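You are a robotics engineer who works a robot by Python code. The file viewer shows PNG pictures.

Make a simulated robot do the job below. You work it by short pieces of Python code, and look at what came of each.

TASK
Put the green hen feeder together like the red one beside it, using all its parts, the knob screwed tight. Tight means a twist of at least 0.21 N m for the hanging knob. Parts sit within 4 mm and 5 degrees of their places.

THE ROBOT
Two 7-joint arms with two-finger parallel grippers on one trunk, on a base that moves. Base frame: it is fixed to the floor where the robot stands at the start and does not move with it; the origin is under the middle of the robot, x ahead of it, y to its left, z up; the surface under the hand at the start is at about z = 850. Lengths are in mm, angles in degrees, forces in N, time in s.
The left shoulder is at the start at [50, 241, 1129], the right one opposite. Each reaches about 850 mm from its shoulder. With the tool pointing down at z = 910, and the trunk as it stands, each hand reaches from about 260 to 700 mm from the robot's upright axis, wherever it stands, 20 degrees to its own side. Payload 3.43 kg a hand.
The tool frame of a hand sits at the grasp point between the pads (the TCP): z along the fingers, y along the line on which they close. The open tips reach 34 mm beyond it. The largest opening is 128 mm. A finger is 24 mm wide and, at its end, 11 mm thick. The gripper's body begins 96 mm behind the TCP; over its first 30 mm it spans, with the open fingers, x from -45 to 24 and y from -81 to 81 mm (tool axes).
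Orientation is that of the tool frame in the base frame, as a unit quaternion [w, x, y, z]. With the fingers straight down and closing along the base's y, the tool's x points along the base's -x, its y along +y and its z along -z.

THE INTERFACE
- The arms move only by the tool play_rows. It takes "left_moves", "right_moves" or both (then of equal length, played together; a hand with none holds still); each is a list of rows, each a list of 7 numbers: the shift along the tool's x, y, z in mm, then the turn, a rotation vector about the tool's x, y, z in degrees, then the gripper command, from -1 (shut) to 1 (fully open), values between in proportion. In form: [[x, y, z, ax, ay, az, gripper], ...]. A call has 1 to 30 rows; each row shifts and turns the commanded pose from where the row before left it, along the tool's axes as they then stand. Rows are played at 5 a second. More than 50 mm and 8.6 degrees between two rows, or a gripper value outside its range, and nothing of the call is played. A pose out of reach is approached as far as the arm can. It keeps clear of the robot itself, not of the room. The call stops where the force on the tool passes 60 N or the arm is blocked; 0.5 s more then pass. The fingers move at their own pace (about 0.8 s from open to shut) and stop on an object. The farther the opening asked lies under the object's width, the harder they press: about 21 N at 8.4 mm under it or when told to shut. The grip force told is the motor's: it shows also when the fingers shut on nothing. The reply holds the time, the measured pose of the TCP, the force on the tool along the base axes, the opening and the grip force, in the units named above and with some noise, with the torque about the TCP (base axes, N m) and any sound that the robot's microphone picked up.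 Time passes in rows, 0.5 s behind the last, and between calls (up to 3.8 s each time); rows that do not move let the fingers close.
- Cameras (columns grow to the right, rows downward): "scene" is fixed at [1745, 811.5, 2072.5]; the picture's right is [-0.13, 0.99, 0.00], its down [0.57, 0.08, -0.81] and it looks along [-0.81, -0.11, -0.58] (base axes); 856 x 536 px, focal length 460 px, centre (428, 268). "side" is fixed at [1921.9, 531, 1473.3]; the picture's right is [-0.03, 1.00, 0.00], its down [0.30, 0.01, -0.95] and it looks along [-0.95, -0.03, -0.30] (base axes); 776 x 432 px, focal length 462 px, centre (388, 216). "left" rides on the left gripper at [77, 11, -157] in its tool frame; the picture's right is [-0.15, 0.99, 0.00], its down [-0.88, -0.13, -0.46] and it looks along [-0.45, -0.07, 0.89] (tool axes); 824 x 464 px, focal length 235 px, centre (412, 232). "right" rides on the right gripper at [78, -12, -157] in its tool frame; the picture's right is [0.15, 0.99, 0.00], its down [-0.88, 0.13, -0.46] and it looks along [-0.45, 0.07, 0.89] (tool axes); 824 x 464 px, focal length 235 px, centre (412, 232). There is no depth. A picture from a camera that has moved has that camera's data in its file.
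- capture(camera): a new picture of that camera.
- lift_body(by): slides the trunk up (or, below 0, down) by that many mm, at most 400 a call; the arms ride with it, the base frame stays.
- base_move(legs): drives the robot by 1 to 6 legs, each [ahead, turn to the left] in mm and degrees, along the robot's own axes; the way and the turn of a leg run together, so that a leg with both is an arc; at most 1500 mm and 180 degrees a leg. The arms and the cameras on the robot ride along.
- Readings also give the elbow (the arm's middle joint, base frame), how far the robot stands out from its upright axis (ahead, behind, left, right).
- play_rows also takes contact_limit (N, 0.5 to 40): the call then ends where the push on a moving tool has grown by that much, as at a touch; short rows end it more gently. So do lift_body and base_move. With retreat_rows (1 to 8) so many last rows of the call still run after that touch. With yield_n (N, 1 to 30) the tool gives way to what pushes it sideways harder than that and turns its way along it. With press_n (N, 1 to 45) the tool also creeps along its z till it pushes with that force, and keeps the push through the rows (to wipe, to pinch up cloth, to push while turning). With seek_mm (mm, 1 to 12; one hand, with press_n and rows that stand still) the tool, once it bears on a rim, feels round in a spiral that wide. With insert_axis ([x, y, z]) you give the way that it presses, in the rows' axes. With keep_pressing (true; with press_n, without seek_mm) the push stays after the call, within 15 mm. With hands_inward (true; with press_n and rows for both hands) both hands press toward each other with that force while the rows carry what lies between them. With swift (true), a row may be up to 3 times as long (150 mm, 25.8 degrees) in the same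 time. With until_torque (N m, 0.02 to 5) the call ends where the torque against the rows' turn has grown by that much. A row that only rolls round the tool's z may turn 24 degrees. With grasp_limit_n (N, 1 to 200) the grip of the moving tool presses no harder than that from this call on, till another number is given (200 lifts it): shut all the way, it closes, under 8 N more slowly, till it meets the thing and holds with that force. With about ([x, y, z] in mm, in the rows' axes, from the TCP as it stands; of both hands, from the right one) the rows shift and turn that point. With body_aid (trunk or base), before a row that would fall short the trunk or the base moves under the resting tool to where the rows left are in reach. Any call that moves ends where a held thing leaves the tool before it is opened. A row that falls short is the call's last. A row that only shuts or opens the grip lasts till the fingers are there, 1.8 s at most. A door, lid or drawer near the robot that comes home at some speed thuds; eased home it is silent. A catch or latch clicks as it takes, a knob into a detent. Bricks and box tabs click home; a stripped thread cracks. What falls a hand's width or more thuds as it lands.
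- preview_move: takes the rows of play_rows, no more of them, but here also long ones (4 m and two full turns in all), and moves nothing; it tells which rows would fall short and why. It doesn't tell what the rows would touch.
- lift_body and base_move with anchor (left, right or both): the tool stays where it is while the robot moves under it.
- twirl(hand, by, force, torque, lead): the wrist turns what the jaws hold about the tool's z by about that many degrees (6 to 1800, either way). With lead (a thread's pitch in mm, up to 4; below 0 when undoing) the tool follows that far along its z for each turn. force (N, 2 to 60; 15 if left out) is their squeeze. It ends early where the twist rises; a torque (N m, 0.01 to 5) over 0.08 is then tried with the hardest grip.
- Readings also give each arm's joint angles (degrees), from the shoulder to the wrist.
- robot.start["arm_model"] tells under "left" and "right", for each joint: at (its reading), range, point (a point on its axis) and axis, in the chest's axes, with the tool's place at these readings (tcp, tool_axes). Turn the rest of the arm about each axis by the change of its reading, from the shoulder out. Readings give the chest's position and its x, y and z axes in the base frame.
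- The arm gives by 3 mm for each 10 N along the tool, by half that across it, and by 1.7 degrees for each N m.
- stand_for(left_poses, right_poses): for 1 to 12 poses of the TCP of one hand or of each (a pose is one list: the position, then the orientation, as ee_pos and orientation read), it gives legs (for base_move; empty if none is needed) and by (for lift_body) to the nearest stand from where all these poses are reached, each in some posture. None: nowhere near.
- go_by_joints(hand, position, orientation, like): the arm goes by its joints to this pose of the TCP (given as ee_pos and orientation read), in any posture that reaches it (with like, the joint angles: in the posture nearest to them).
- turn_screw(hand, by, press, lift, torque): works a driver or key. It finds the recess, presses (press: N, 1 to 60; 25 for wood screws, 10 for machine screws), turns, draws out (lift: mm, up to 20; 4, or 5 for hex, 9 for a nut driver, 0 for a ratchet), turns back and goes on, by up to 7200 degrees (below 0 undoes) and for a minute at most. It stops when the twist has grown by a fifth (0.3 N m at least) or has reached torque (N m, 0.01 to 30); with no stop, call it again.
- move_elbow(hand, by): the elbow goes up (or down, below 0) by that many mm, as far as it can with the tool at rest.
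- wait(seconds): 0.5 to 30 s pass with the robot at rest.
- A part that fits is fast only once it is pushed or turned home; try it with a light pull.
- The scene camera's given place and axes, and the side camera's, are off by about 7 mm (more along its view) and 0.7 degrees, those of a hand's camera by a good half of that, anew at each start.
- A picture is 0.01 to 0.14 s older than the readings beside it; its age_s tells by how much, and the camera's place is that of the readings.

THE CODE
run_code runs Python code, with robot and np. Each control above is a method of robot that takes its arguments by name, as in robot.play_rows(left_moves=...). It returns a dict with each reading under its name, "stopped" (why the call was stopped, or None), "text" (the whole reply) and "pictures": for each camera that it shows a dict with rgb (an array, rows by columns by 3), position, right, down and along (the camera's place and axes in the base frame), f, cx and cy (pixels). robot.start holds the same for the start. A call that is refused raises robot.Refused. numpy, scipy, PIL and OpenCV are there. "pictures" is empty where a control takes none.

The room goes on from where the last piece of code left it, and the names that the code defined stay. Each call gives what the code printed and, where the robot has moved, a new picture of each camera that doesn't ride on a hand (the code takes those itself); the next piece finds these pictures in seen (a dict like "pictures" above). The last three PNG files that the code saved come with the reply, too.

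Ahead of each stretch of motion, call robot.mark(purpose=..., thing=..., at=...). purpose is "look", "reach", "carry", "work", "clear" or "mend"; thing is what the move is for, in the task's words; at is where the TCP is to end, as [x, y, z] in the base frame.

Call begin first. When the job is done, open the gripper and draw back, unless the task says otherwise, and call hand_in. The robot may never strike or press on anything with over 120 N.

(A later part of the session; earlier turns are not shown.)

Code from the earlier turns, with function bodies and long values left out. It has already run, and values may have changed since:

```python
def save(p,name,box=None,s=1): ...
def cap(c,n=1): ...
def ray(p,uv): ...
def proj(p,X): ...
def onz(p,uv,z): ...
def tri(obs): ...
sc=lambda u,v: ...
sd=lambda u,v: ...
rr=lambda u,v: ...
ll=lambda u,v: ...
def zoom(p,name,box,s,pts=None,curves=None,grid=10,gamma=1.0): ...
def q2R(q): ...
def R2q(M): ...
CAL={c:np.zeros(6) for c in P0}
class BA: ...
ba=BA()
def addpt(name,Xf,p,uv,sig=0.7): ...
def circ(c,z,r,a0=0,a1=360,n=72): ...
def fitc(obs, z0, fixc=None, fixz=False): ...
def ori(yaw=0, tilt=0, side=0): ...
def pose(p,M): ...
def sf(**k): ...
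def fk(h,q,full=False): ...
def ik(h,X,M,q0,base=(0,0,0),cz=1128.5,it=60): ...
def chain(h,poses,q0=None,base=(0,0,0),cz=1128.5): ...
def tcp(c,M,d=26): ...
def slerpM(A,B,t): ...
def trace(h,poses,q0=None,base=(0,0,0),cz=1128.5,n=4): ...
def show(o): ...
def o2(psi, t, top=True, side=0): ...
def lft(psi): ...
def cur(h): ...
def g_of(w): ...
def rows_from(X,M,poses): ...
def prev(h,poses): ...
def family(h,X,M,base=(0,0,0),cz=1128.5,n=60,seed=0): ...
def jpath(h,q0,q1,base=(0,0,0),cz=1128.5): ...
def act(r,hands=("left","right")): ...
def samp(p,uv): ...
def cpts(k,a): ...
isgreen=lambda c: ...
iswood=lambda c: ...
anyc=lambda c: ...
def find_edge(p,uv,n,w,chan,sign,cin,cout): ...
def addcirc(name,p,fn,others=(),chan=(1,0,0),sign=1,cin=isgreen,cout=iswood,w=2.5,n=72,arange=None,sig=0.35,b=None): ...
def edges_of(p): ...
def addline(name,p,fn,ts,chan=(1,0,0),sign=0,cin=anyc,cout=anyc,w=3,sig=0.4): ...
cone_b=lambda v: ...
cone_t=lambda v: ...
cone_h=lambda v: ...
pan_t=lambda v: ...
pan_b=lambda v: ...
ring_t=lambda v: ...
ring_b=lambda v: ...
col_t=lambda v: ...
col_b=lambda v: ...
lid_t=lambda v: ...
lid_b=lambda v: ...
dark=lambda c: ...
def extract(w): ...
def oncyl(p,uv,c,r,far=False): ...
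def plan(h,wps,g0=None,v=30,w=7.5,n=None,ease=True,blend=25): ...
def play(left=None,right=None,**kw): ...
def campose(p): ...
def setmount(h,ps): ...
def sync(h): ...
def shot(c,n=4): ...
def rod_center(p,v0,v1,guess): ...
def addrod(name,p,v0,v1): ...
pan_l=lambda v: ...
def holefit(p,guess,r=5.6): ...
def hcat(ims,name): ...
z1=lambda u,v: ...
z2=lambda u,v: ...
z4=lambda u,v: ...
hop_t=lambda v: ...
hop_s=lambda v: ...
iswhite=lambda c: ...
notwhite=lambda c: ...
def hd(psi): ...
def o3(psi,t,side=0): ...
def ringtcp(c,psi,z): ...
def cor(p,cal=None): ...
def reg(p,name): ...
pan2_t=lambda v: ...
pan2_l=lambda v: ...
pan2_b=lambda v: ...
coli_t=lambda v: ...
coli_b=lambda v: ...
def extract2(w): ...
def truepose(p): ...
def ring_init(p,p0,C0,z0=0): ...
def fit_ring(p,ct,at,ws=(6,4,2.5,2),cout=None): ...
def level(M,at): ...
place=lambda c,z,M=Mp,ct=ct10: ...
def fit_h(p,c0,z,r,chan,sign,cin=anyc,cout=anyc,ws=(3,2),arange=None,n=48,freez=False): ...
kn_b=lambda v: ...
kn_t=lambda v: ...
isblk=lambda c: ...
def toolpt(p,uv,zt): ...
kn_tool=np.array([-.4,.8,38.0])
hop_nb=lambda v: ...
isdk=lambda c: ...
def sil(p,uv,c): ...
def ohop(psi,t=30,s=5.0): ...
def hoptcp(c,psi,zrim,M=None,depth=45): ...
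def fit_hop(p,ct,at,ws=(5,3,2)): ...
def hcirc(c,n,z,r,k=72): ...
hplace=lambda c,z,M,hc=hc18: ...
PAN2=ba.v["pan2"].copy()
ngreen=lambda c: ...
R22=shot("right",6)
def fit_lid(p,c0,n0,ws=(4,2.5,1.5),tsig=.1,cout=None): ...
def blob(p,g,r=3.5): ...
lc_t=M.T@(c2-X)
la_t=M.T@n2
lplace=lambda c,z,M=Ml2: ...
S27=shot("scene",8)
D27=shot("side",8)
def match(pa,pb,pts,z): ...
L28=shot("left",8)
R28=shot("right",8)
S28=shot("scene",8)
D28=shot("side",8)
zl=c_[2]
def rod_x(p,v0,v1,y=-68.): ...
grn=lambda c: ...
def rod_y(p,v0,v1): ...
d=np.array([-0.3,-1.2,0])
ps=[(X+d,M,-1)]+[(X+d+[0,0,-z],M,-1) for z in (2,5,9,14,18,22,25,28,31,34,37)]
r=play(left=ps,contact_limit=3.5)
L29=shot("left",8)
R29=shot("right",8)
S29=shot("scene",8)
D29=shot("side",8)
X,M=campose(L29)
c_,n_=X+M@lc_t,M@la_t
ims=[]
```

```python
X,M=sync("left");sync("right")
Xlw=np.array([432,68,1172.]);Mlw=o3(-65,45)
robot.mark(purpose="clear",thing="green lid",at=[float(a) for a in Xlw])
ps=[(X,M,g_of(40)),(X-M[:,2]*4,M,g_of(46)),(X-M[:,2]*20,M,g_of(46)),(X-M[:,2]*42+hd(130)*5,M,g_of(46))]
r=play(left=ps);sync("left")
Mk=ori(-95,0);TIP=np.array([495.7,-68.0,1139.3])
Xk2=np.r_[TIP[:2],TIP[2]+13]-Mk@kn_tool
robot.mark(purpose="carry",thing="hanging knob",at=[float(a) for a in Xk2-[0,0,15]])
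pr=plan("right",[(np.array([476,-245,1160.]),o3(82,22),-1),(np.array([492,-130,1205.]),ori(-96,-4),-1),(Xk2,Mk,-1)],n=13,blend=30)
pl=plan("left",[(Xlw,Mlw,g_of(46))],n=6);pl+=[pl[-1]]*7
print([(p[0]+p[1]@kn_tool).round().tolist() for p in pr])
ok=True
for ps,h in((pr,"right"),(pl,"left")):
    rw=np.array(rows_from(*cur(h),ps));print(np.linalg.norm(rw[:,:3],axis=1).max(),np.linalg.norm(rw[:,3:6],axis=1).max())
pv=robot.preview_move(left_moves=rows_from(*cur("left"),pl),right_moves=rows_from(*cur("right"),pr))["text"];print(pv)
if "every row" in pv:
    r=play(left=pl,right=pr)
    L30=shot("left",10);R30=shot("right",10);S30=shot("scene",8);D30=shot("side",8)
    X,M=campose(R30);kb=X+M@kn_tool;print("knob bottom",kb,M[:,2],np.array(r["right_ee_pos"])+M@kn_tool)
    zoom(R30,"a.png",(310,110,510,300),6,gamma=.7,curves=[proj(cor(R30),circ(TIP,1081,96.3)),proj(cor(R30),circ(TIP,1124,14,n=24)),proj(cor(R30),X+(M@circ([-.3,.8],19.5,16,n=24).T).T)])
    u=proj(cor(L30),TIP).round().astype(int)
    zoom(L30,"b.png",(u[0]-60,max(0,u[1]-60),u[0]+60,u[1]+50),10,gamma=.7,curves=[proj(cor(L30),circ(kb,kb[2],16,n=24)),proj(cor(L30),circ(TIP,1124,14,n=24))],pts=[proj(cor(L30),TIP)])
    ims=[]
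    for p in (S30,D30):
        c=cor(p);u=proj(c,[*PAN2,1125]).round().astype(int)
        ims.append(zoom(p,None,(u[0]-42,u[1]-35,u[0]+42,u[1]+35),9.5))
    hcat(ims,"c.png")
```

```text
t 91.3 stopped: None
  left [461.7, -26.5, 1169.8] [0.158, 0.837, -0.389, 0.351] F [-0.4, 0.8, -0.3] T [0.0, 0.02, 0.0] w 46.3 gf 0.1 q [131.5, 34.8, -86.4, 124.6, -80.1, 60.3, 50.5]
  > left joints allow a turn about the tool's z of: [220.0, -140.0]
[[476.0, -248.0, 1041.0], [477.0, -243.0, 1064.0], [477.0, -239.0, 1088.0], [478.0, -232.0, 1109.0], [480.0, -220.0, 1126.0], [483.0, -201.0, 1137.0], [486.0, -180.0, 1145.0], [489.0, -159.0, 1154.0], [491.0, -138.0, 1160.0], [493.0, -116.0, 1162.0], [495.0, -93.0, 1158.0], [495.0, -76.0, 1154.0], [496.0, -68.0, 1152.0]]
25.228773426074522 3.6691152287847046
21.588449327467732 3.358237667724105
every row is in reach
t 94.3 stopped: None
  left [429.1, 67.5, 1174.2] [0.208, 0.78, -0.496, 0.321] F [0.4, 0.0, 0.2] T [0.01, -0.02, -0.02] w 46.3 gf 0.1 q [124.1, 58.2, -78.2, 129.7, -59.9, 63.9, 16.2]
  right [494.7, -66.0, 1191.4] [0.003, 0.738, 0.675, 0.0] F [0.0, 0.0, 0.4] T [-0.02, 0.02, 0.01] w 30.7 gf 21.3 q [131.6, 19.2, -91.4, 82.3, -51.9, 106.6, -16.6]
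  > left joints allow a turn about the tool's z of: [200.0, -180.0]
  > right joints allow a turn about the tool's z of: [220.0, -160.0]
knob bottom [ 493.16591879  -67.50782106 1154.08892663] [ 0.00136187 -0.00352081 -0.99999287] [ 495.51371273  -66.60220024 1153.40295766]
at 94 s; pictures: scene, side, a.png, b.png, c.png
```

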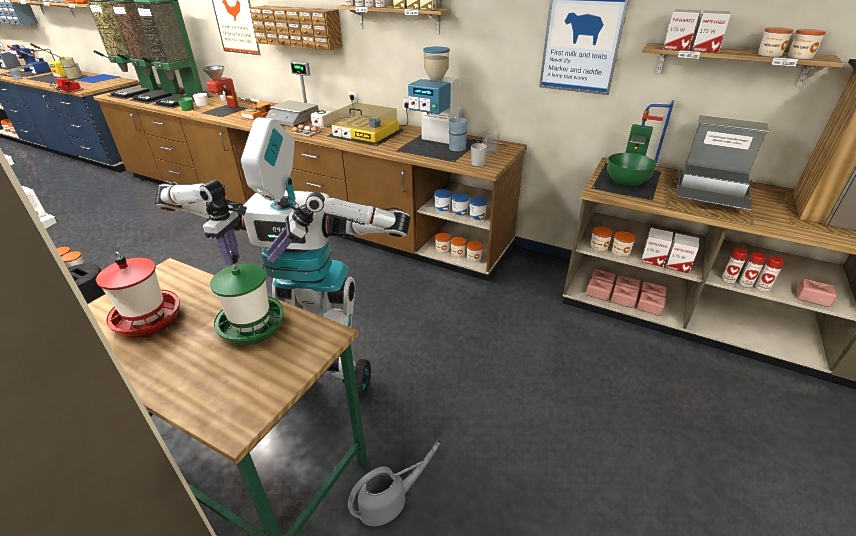

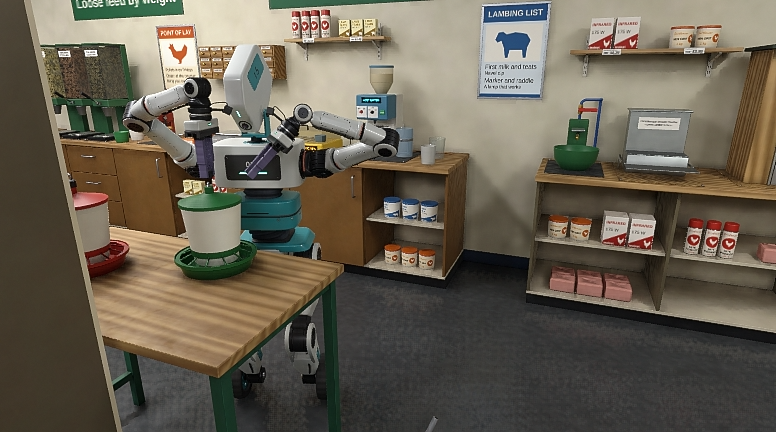

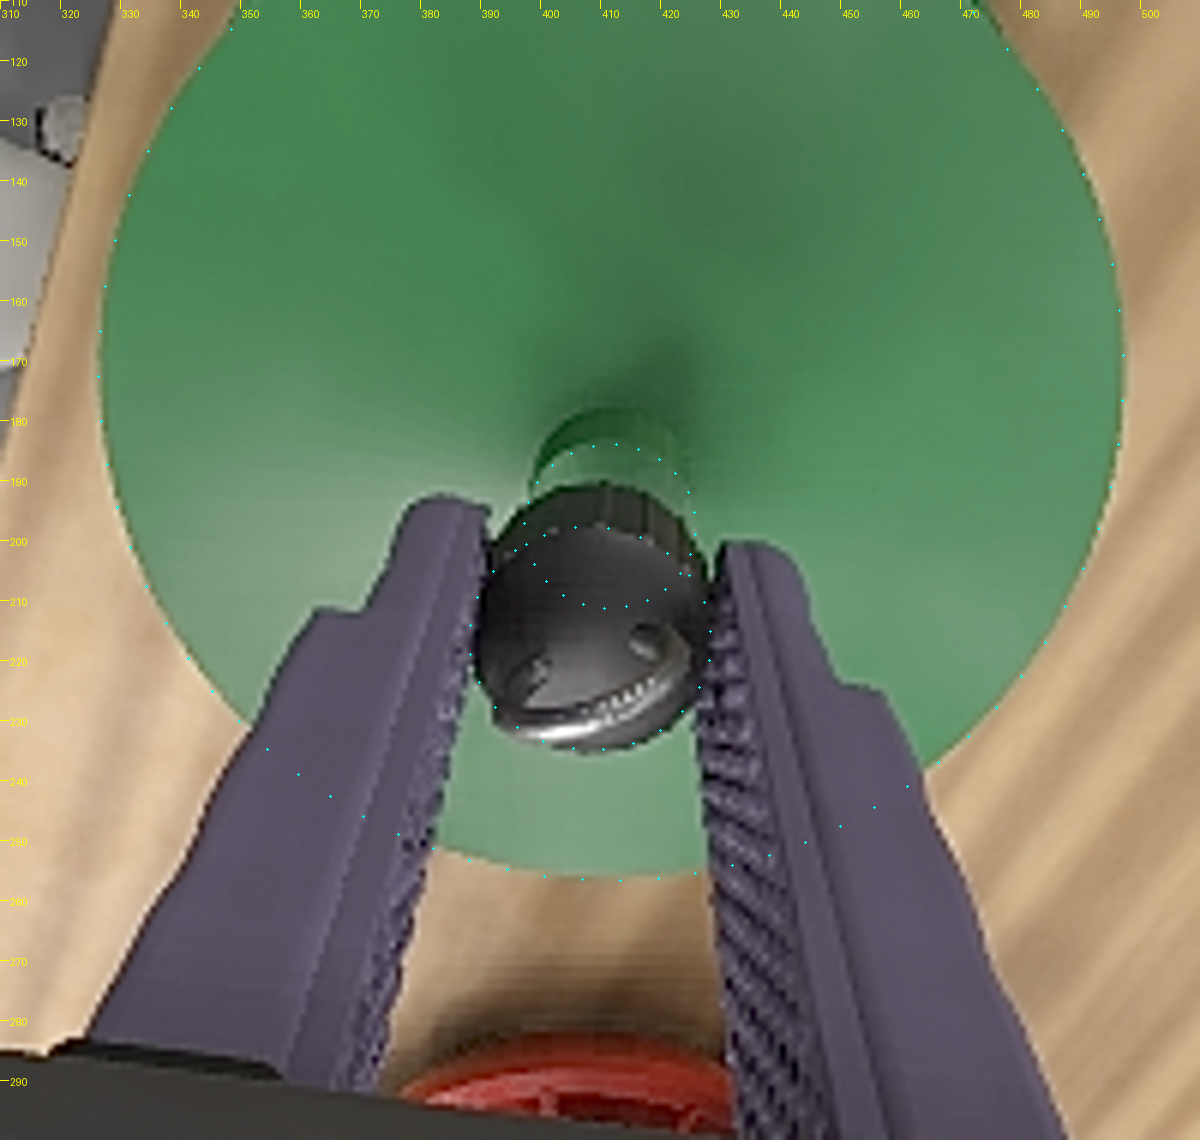

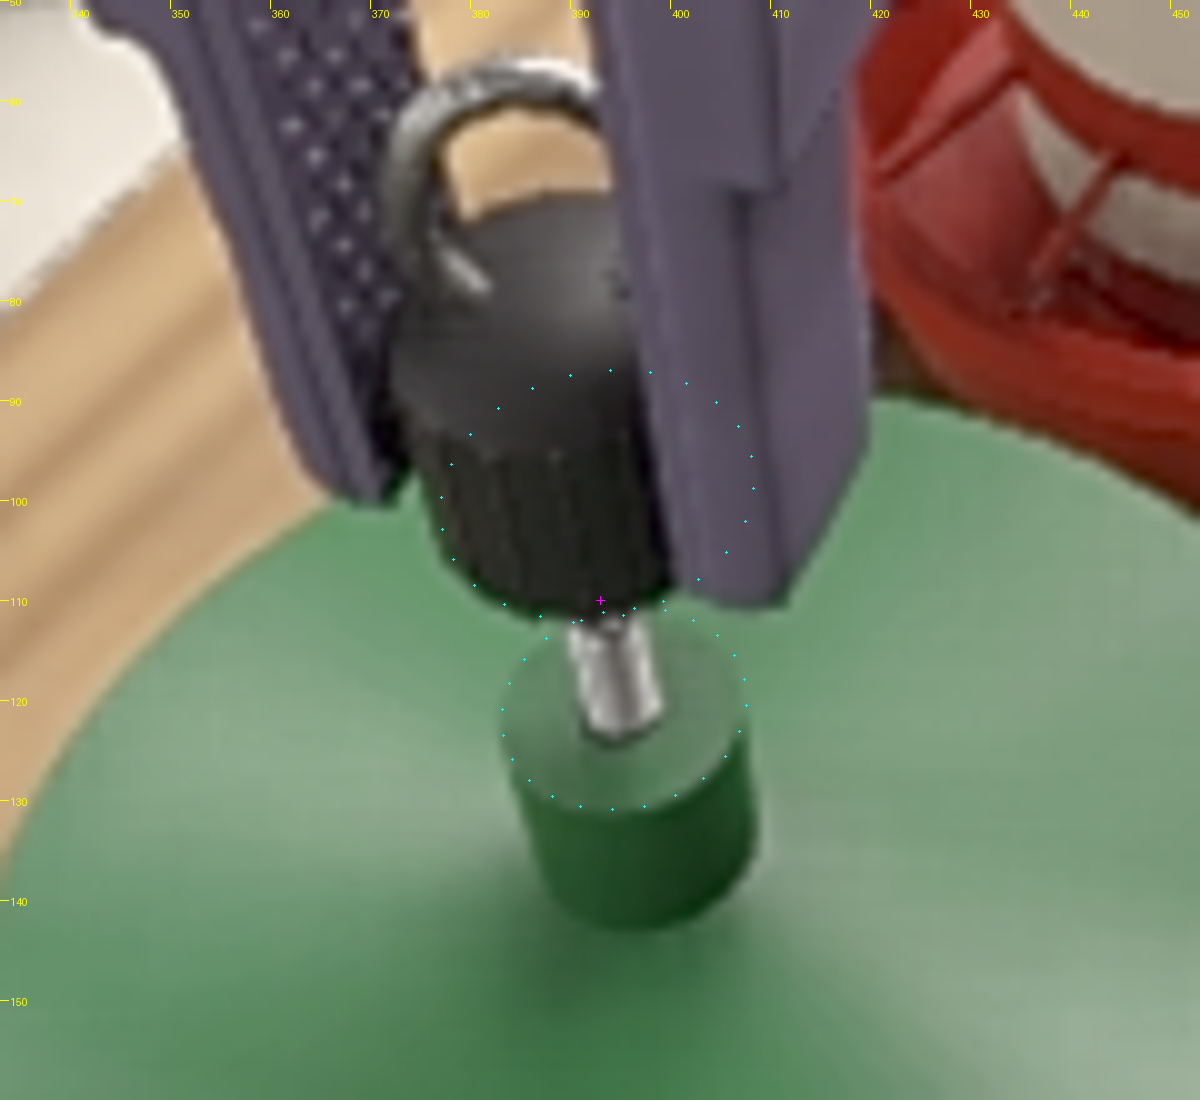

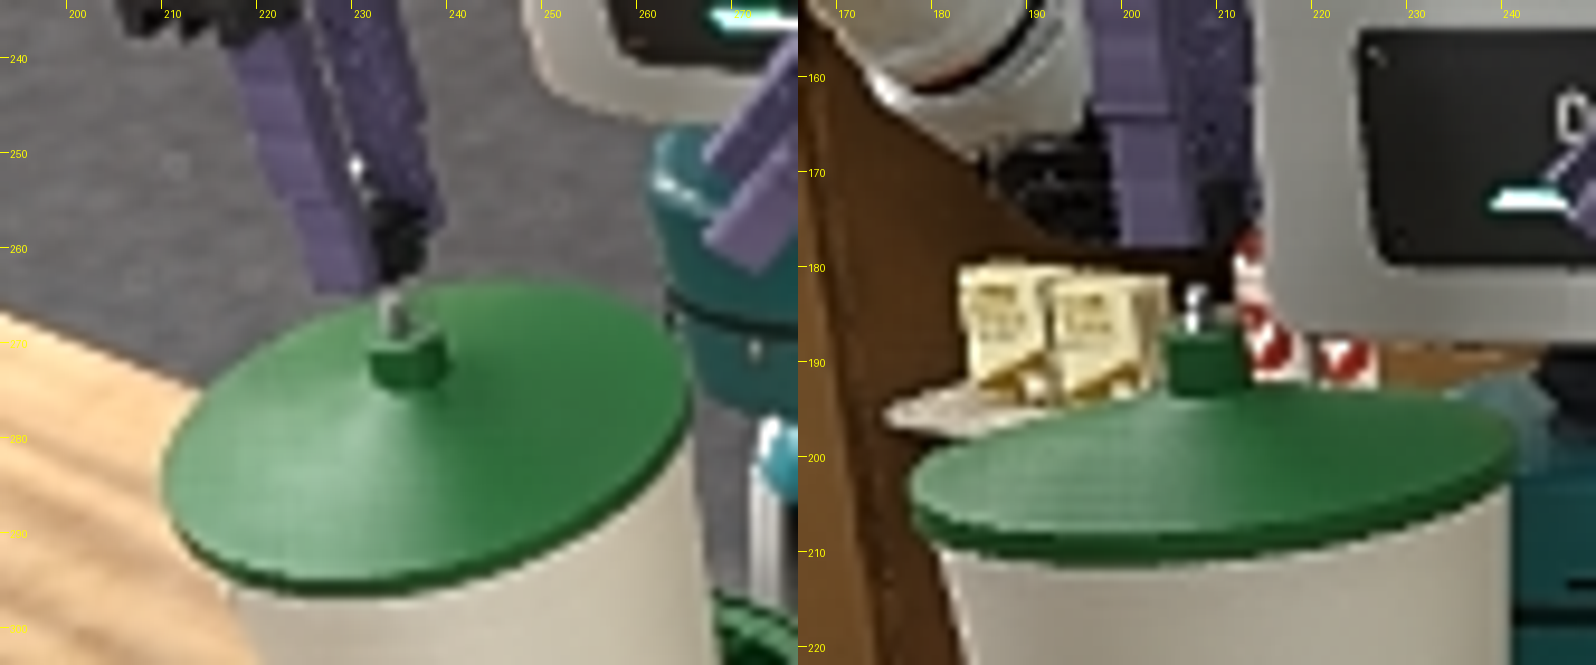

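```python
a=fit_h(R30,TIP,1081,96.3,(1,-1,0),1,cin=grn,cout=iswood,n=120,freez=True);print("R lid edge",a)
print("R hub",fit_h(R30,TIP,a[0][2]+43,14,(1,1,1),-1,cin=grn,cout=grn,n=48,ws=(2,1.5)))
print("R knob top",fit_h(R30,kb,kb[2]+18.9,16,(0,1,0),1,cin=isblk,cout=grn,n=48,ws=(2,1.5),arange=(-130,-50)),"bottom",fit_h(R30,kb,kb[2],16,(0,1,0),1,cin=isblk,cout=grn,n=48,ws=(2,1.5),arange=(20,150)))
print("L hub",fit_h(L30,TIP,1124,14,(1,1,1),0,cin=grn,cout=grn,n=48,ws=(2,1.5)))
print("L knob bottom",fit_h(L30,kb,kb[2],16,(0,1,0),1,cin=isblk,cout=grn,n=72,ws=(2,1.5)),"top",fit_h(L30,kb,kb[2]+18.9,16,(1,1,1),1,cin=isblk,cout=iswood,n=72,ws=(2,1.5)))
print("L rod",[sil(L30,(330+u/10,50+v/10),TIP) for u,v in [(569,640),(648,640),(578,700),(660,690)]])
```

```text
R lid edge (array([ 495.81,  -67.06, 1080.91,   96.3 ]), 75)
R hub (array([ 495.7 ,  -67.36, 1123.91,   14.03]), 23)
R knob top (array([ 492.72,  -67.7 , 1172.99,   16.25]), 30) bottom (array([ 493.62,  -67.11, 1154.09,   16.02]), 48)
L hub (array([ 495.87,  -67.3 , 1124.  ,   14.12]), 38)
L knob bottom (array([ 494.05,  -67.84, 1154.09,   16.57]), 23) top (array([ 494.35,  -67.82, 1172.99,   16.  ]), 10)
L rod [(np.float64(7.4), np.float64(1136.3)), (np.float64(1.0), np.float64(1133.6)), (np.float64(8.1), np.float64(1127.9)), (np.float64(1.1), np.float64(1126.3))]
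at 94 s; pictures: none, as the robot has not moved
```

```python
X,M=sync("right");d=np.array([2.2,0.3,0])
ps=[(X+d+[0,0,-z],Mk,-1) for z in (4,8,11,13,15,17,19,21,23,25,27,29)]
r=play(right=ps,contact_limit=3)
L31=shot("left",10);R31=shot("right",10)
X,M=campose(R31);kb=X+M@kn_tool;print("knob bottom",kb,M[:,2],np.array(r["right_ee_pos"])+M@kn_tool)
def kcheck(Lp,Rp,kb):
    a=fit_h(Rp,TIP,1081,96.3,(1,-1,0),1,cin=grn,cout=iswood,n=120,freez=True);print("R lid edge",a,"knob-lid",(kb-a[0][:3]-[0,0,43]).round(1))
    print("L lid",fit_h(Lp,TIP,1081,96.3,(1,-1,0),1,cin=grn,cout=iswood,n=120))
kcheck(L31,R31,kb)
KB=(333,50,453,160)
zoom(L31,"b.png",KB,10,gamma=.7,curves=[proj(cor(L31),circ(TIP,z,16,n=24)) for z in (kb[2],)])
zoom(R31,"a.png",(310,110,510,300),6,gamma=.7)
```

```text
t 97.0 stopped: stopped in row 11 (right hand): the force on the tool changed by as much as was asked; the commanded pose now lies on the row's line, as far along as the tool got
  right [495.9, -66.3, 1167.1] [0.0, 0.738, 0.675, 0.001] F [0.1, -0.2, 0.4] T [-0.02, 0.01, 0.0] w 30.7 gf 20.4 q [130.1, 20.7, -92.9, 86.1, -52.7, 103.1, -16.0]
  > right joints allow a turn about the tool's z of: [220.0, -160.0]
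  > stopped in row 11 (right hand): the force on the tool changed by as much as was asked; the commanded pose now lies on the row's line, as far along as the tool got
knob bottom [ 496.42701128  -68.6713112  1129.9653421 ] [-0.00221295  0.00284305 -0.99999351] [ 496.57761647  -66.66078295 1129.09722811]
R lid edge (array([ 496.98,  -67.92, 1081.34,   96.31]), 79) knob-lid [-0.6 -0.8  5.6]
L lid (array([ 496.13,  -66.41, 1081.  ,   95.85]), 58)
at 97 s; pictures: scene, side, b.png, a.png
```

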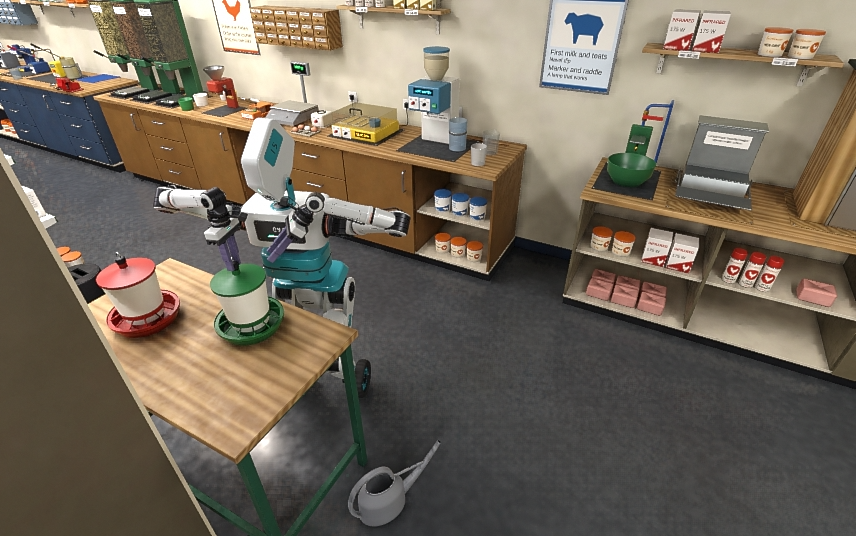

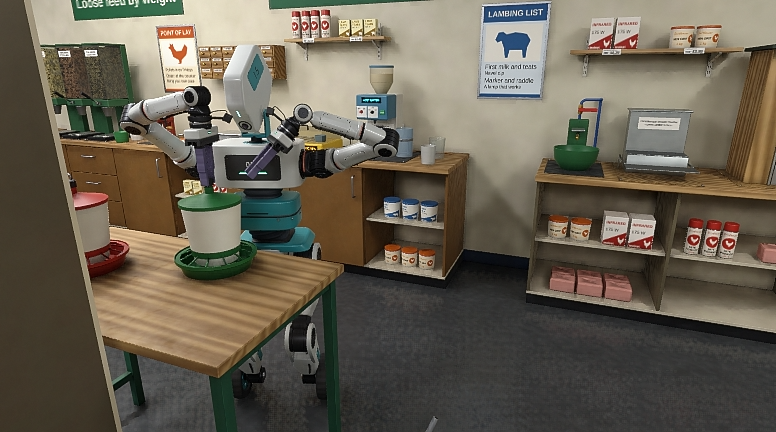

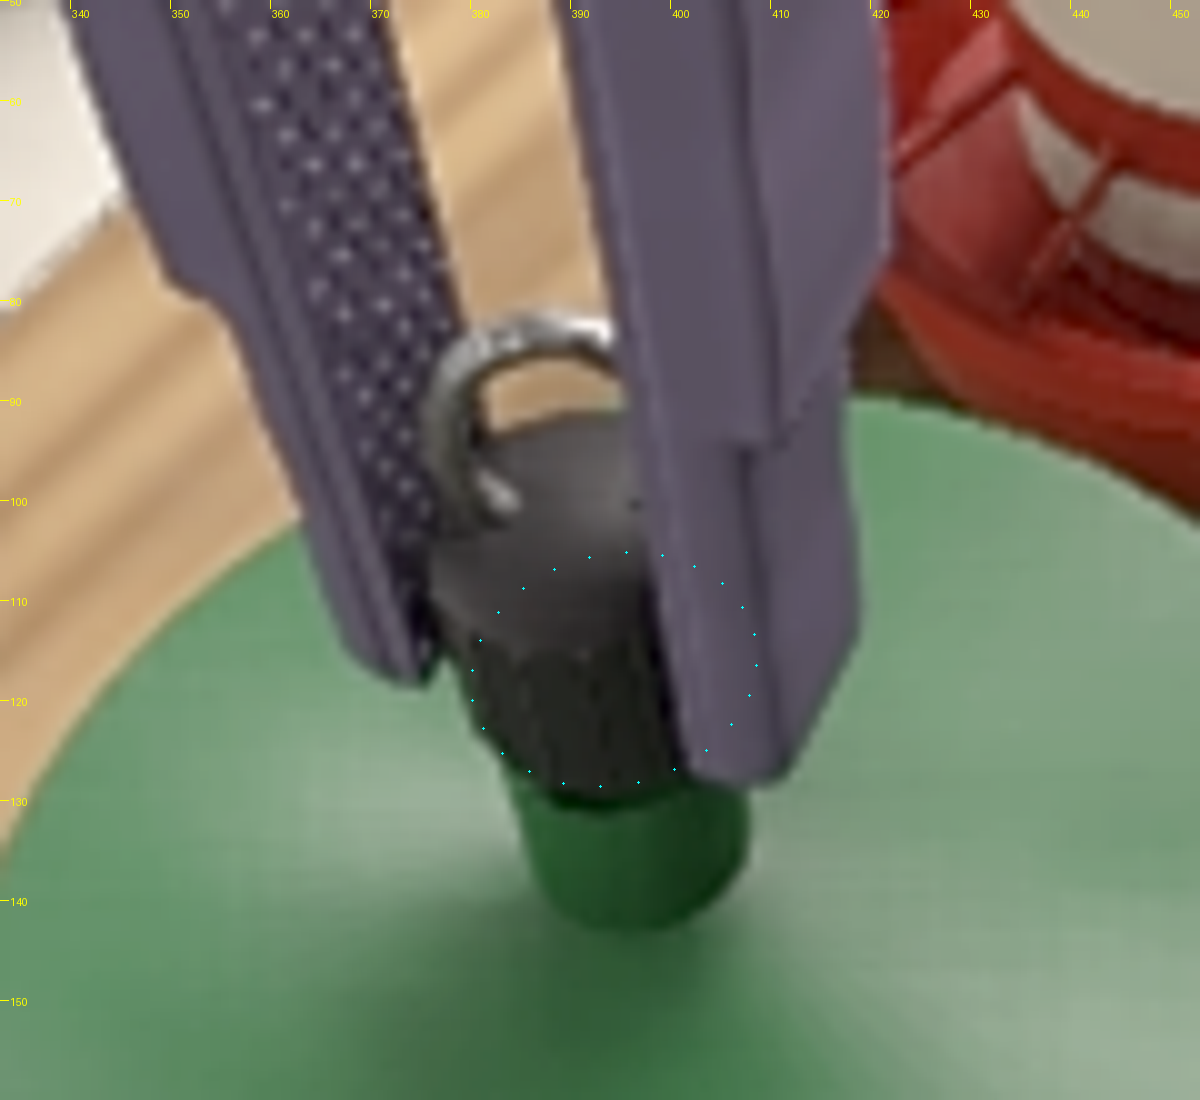

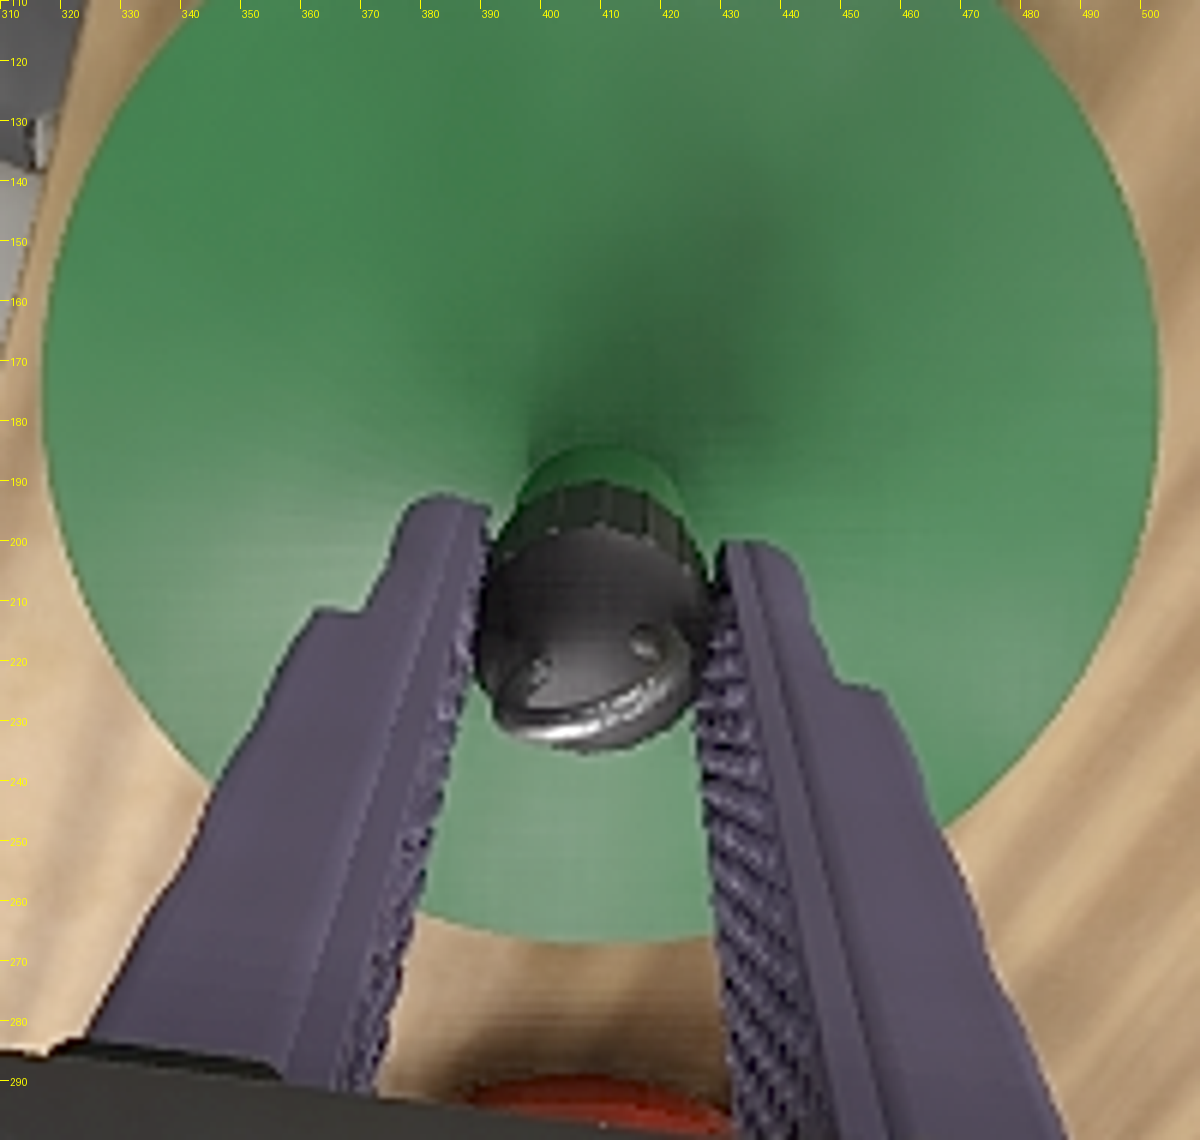

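```python
X,M=sync("right")
robot.mark(purpose="work",thing="hanging knob",at=[float(a) for a in X-[0,0,5]])
r=act(robot.twirl(hand="right",by=1800,force=15,lead=1.25))
print({k:v for k,v in r.items() if k not in("text","pictures") and not k.startswith(("left_","right_"))})
L32=shot("left",10);R32=shot("right",10);S32=shot("scene",6)
X,M=campose(R32);kb=X+M@kn_tool;print("tool's knob point",kb,M[:,2])
kcheck(L32,R32,kb)
zoom(L32,"b.png",KB,10,gamma=.7,curves=[proj(cor(L32),circ(TIP,1124,16,n=24))])
zoom(R32,"a.png",(310,110,510,300),6,gamma=.7)
hcat([zoom(S30,None,(200,250,295,355),8),zoom(S32,None,(200,250,295,355),8)],"c.png")
```

```text
t 158.6 stopped: None
  left [429.1, 67.3, 1174.2] [0.209, 0.78, -0.496, 0.32] F [-0.1, 0.7, 0.0] T [0.02, 0.03, -0.02] w 46.3 gf 0.0 q [124.2, 58.2, -78.2, 129.6, -59.8, 63.9, 16.2]
  right [496.1, -67.3, 1164.4] [0.003, -0.535, 0.845, 0.005] F [-0.4, 0.4, 1.0] T [0.02, 0.03, 0.03] w 47.8 gf 0.1 q [146.7, 16.9, -116.6, 86.9, -36.6, 90.3, 172.3]
  > fingers rolled: 1100.0
  > strokes: 7
{'stopped': None, 't': 158.6, 'trunk travel left (down, up)': [-303.0, 98.0], 'robot x, y, heading': [101.1, 2.5, -0.0], 'stands out': [465.0, 280.0, 556.0, 384.0], 'chest position': [98.9, 1.1, 1131.1], 'chest axes': [[1.0, 0.0, 0.0], [0.0, 1.0, 0.0], [0.0, 0.0, 1.0]], 'fingers rolled': 1100.0, 'strokes': 7}
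tool's knob point [ 494.91378445  -64.54603249 1126.12364527] [ 0.00235326  0.00869535 -0.99995943]
R lid edge (array([ 495.05,  -64.19, 1080.79,   96.29]), 57) knob-lid [-0.1 -0.4  2.3]
L lid (array([ 496.5 ,  -66.26, 1081.  ,   95.89]), 60)
at 159 s; pictures: scene, side, b.png, a.png, c.png
```

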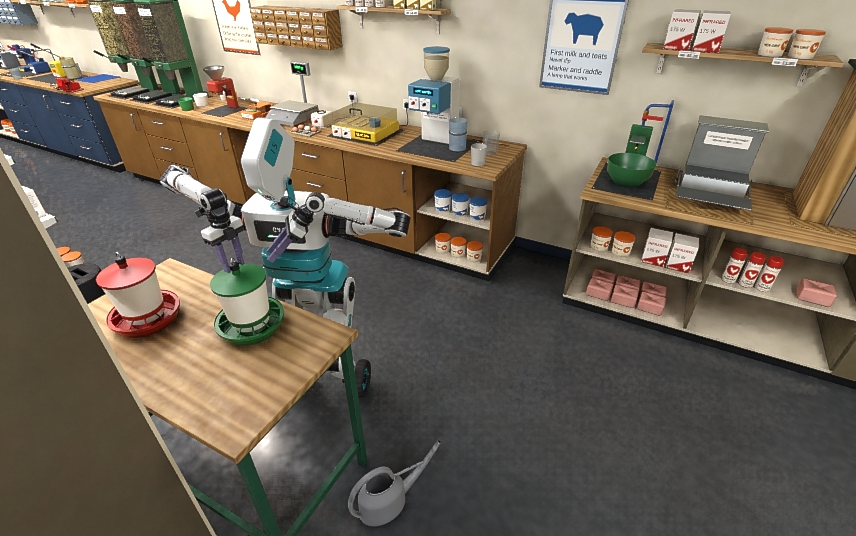

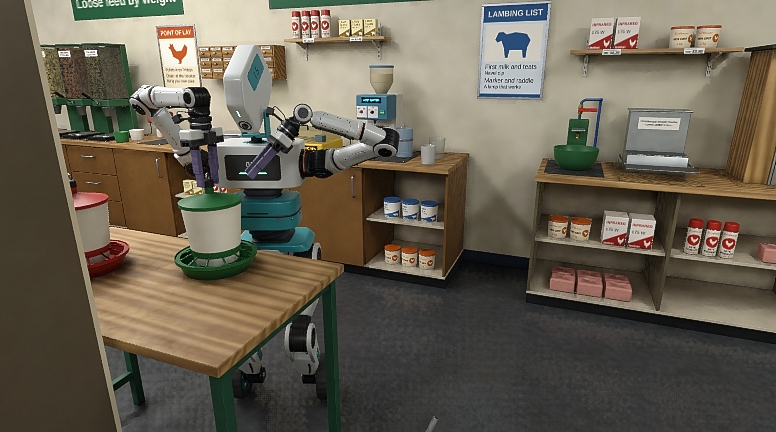

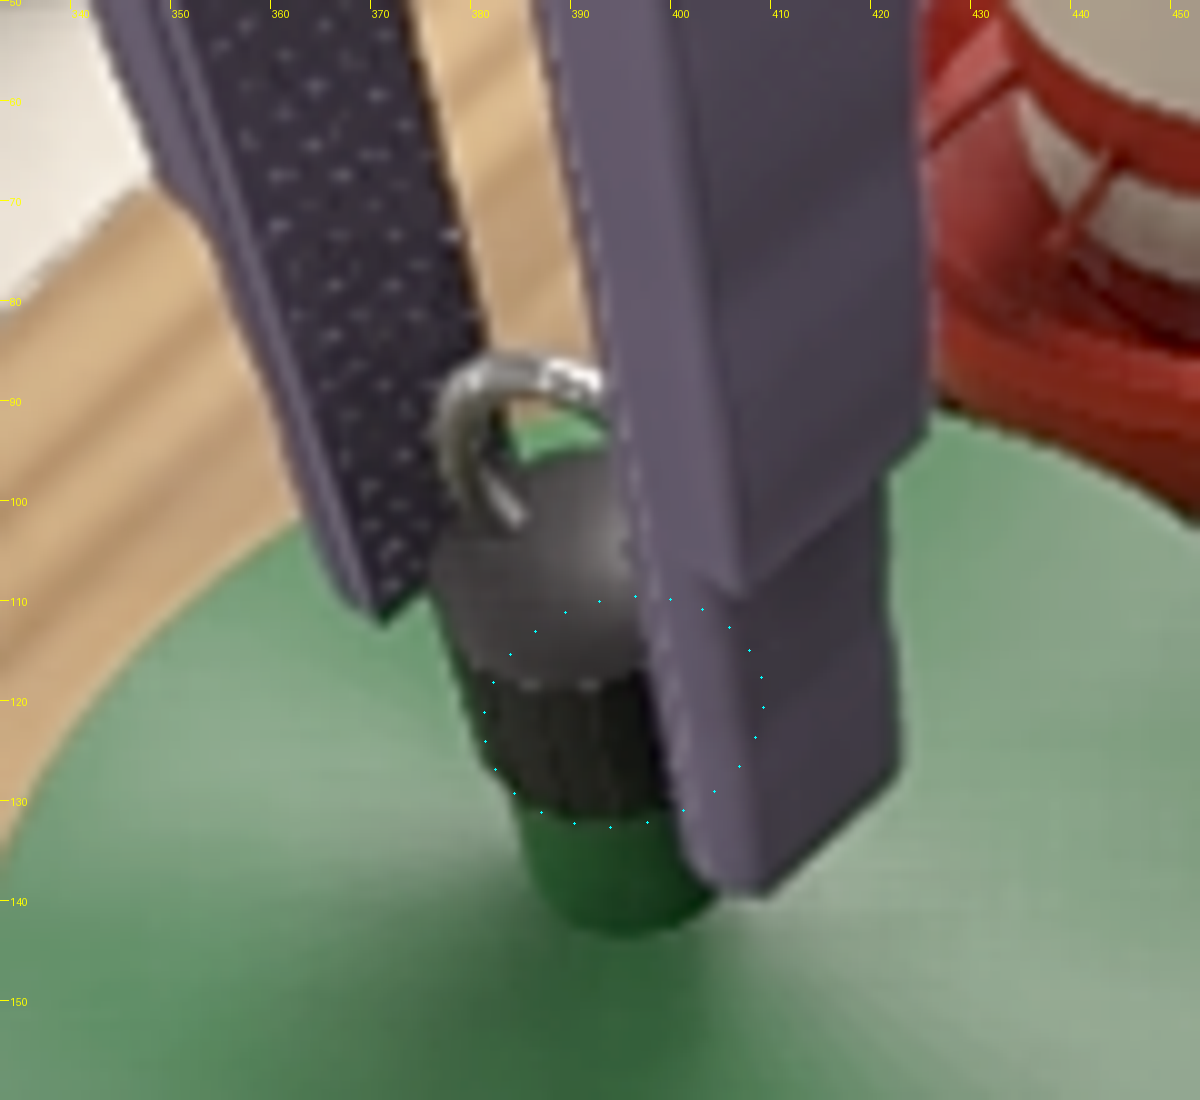

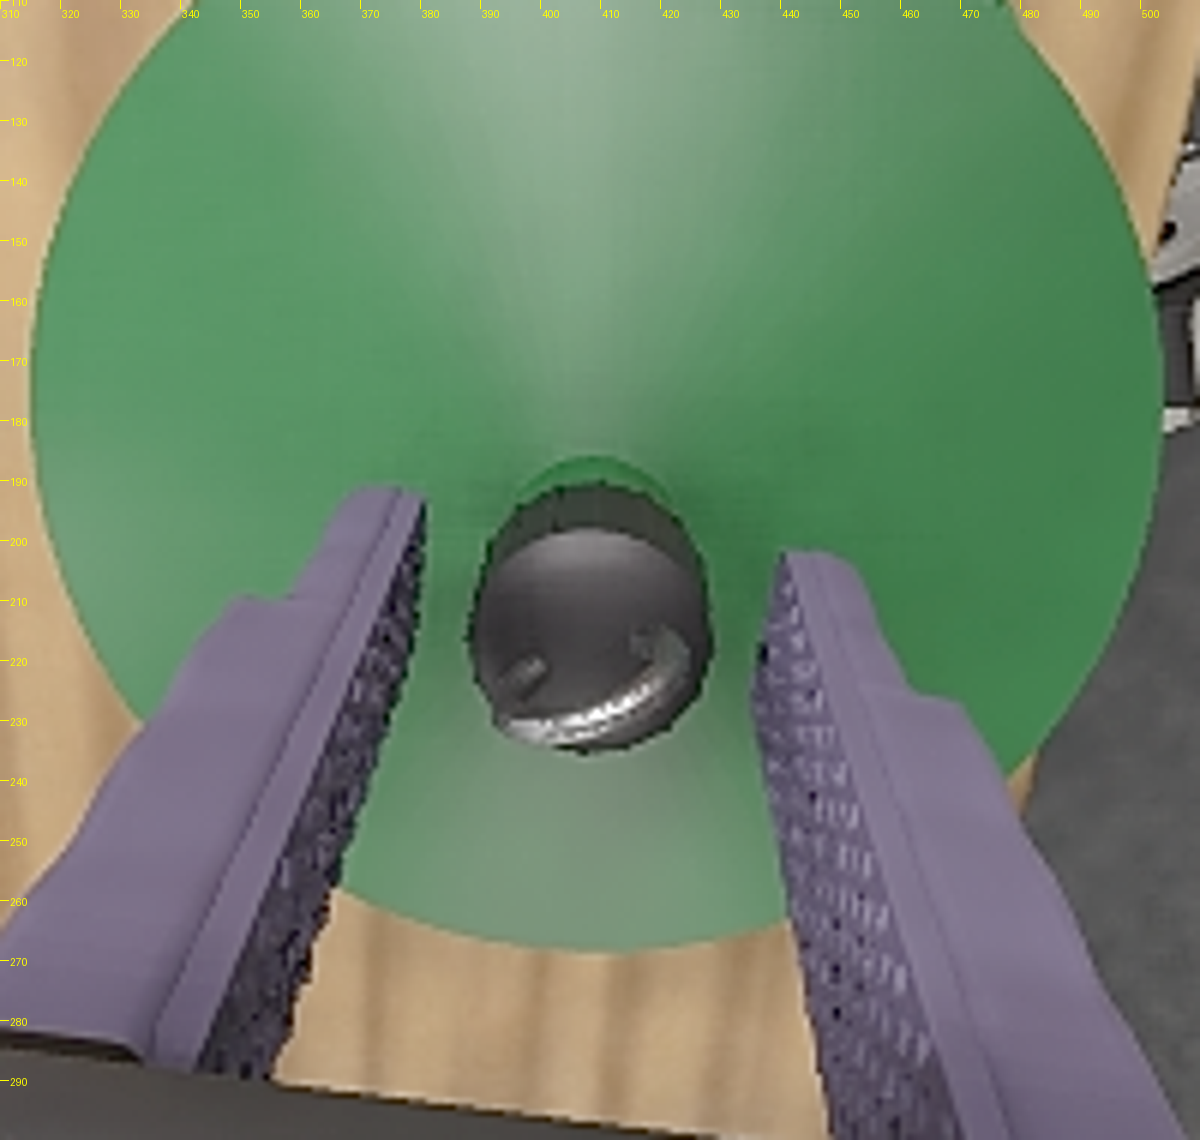

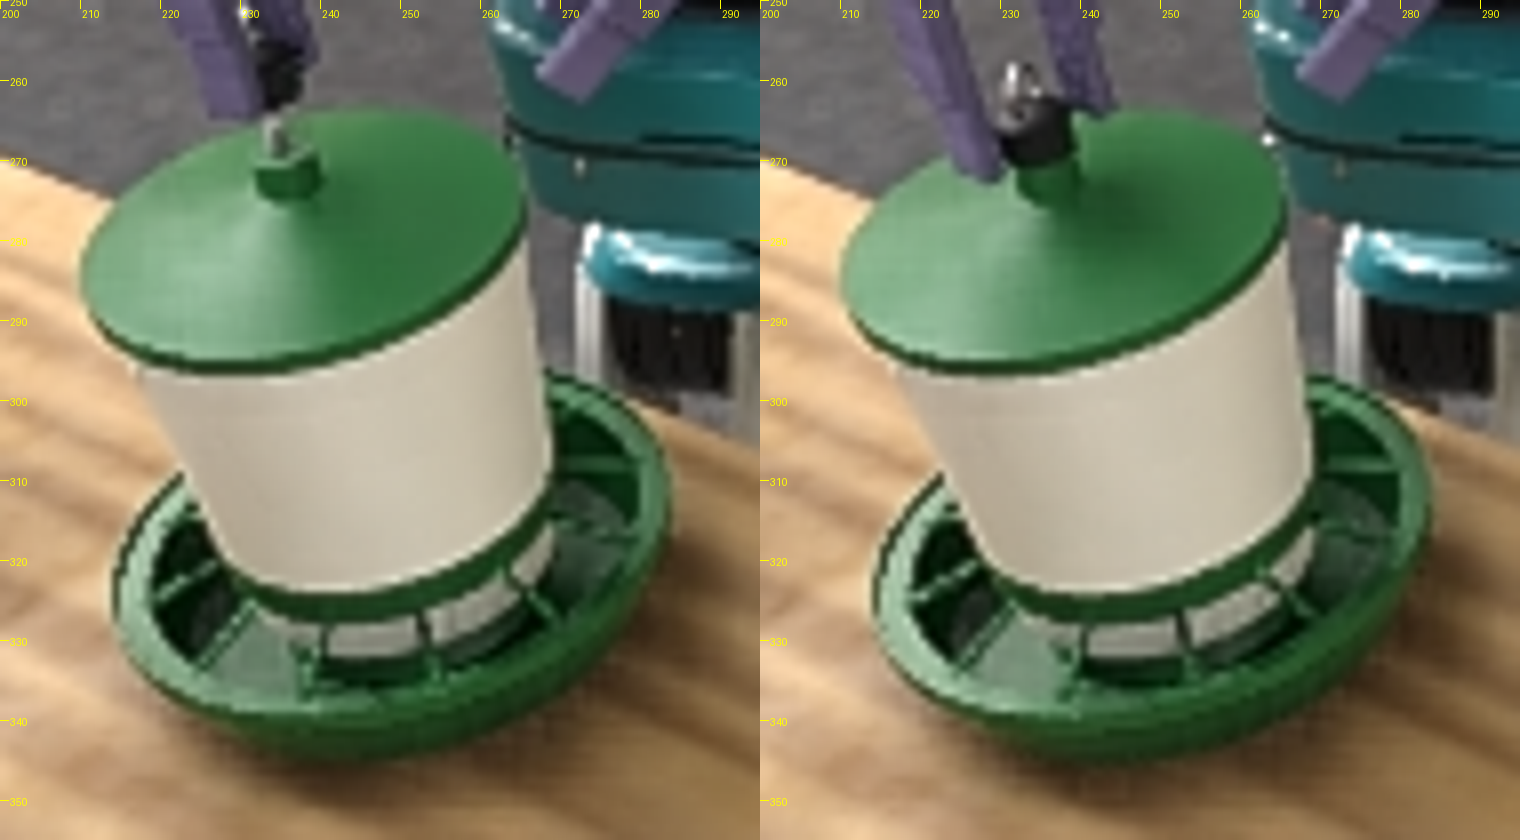

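```python
r=act(robot.twirl(hand="right",by=720,force=15,lead=1.25),["right"])
print({k:v for k,v in r.items() if k not in("text","pictures") and not k.startswith(("left_","right_"))})
L33=shot("left",10);R33=shot("right",10);S33=shot("scene",6)
X,M=campose(R33);kb=X+M@kn_tool;print("tool's knob point",kb,M[:,2])
kcheck(L33,R33,kb)
zoom(L33,"b.png",KB,10,gamma=.7,curves=[proj(cor(L33),circ(TIP,1124,16,n=24))])
zoom(R33,"a.png",(310,110,510,300),6,gamma=.7)
hcat([zoom(S30,None,(200,250,295,355),8),zoom(S33,None,(200,250,295,355),8)],"c.png")
```

```text
t 234.7 stopped: None
  right [495.9, -65.8, 1161.5] [-0.002, 1.0, -0.025, 0.0] F [0.0, 0.1, -0.7] T [-0.01, 0.01, 0.01] w 47.8 gf 0.0 q [121.2, 20.4, -81.5, 86.8, -60.2, 109.2, 76.8]
  > fingers rolled: 609.0
  > strokes: 10
{'stopped': None, 't': 234.7, 'trunk travel left (down, up)': [-303.0, 98.0], 'robot x, y, heading': [101.1, 2.5, -0.0], 'stands out': [498.0, 280.0, 556.0, 394.0], 'chest position': [99.6, 0.3, 1131.3], 'chest axes': [[1.0, 0.0, 0.0], [0.0, 1.0, 0.0], [0.0, 0.0, 1.0]], 'fingers rolled': 609.0, 'strokes': 10}
tool's knob point [ 494.4929299   -66.96606026 1123.57475991] [ 0.0023602   0.00514292 -0.99998399]
R lid edge (array([ 494.84,  -67.57, 1081.28,   96.31]), 52) knob-lid [-0.3  0.6 -0.7]
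L lid (array([ 496.8 ,  -66.38, 1081.  ,   95.85]), 53)
at 235 s; pictures: scene, side, b.png, a.png, c.png
```

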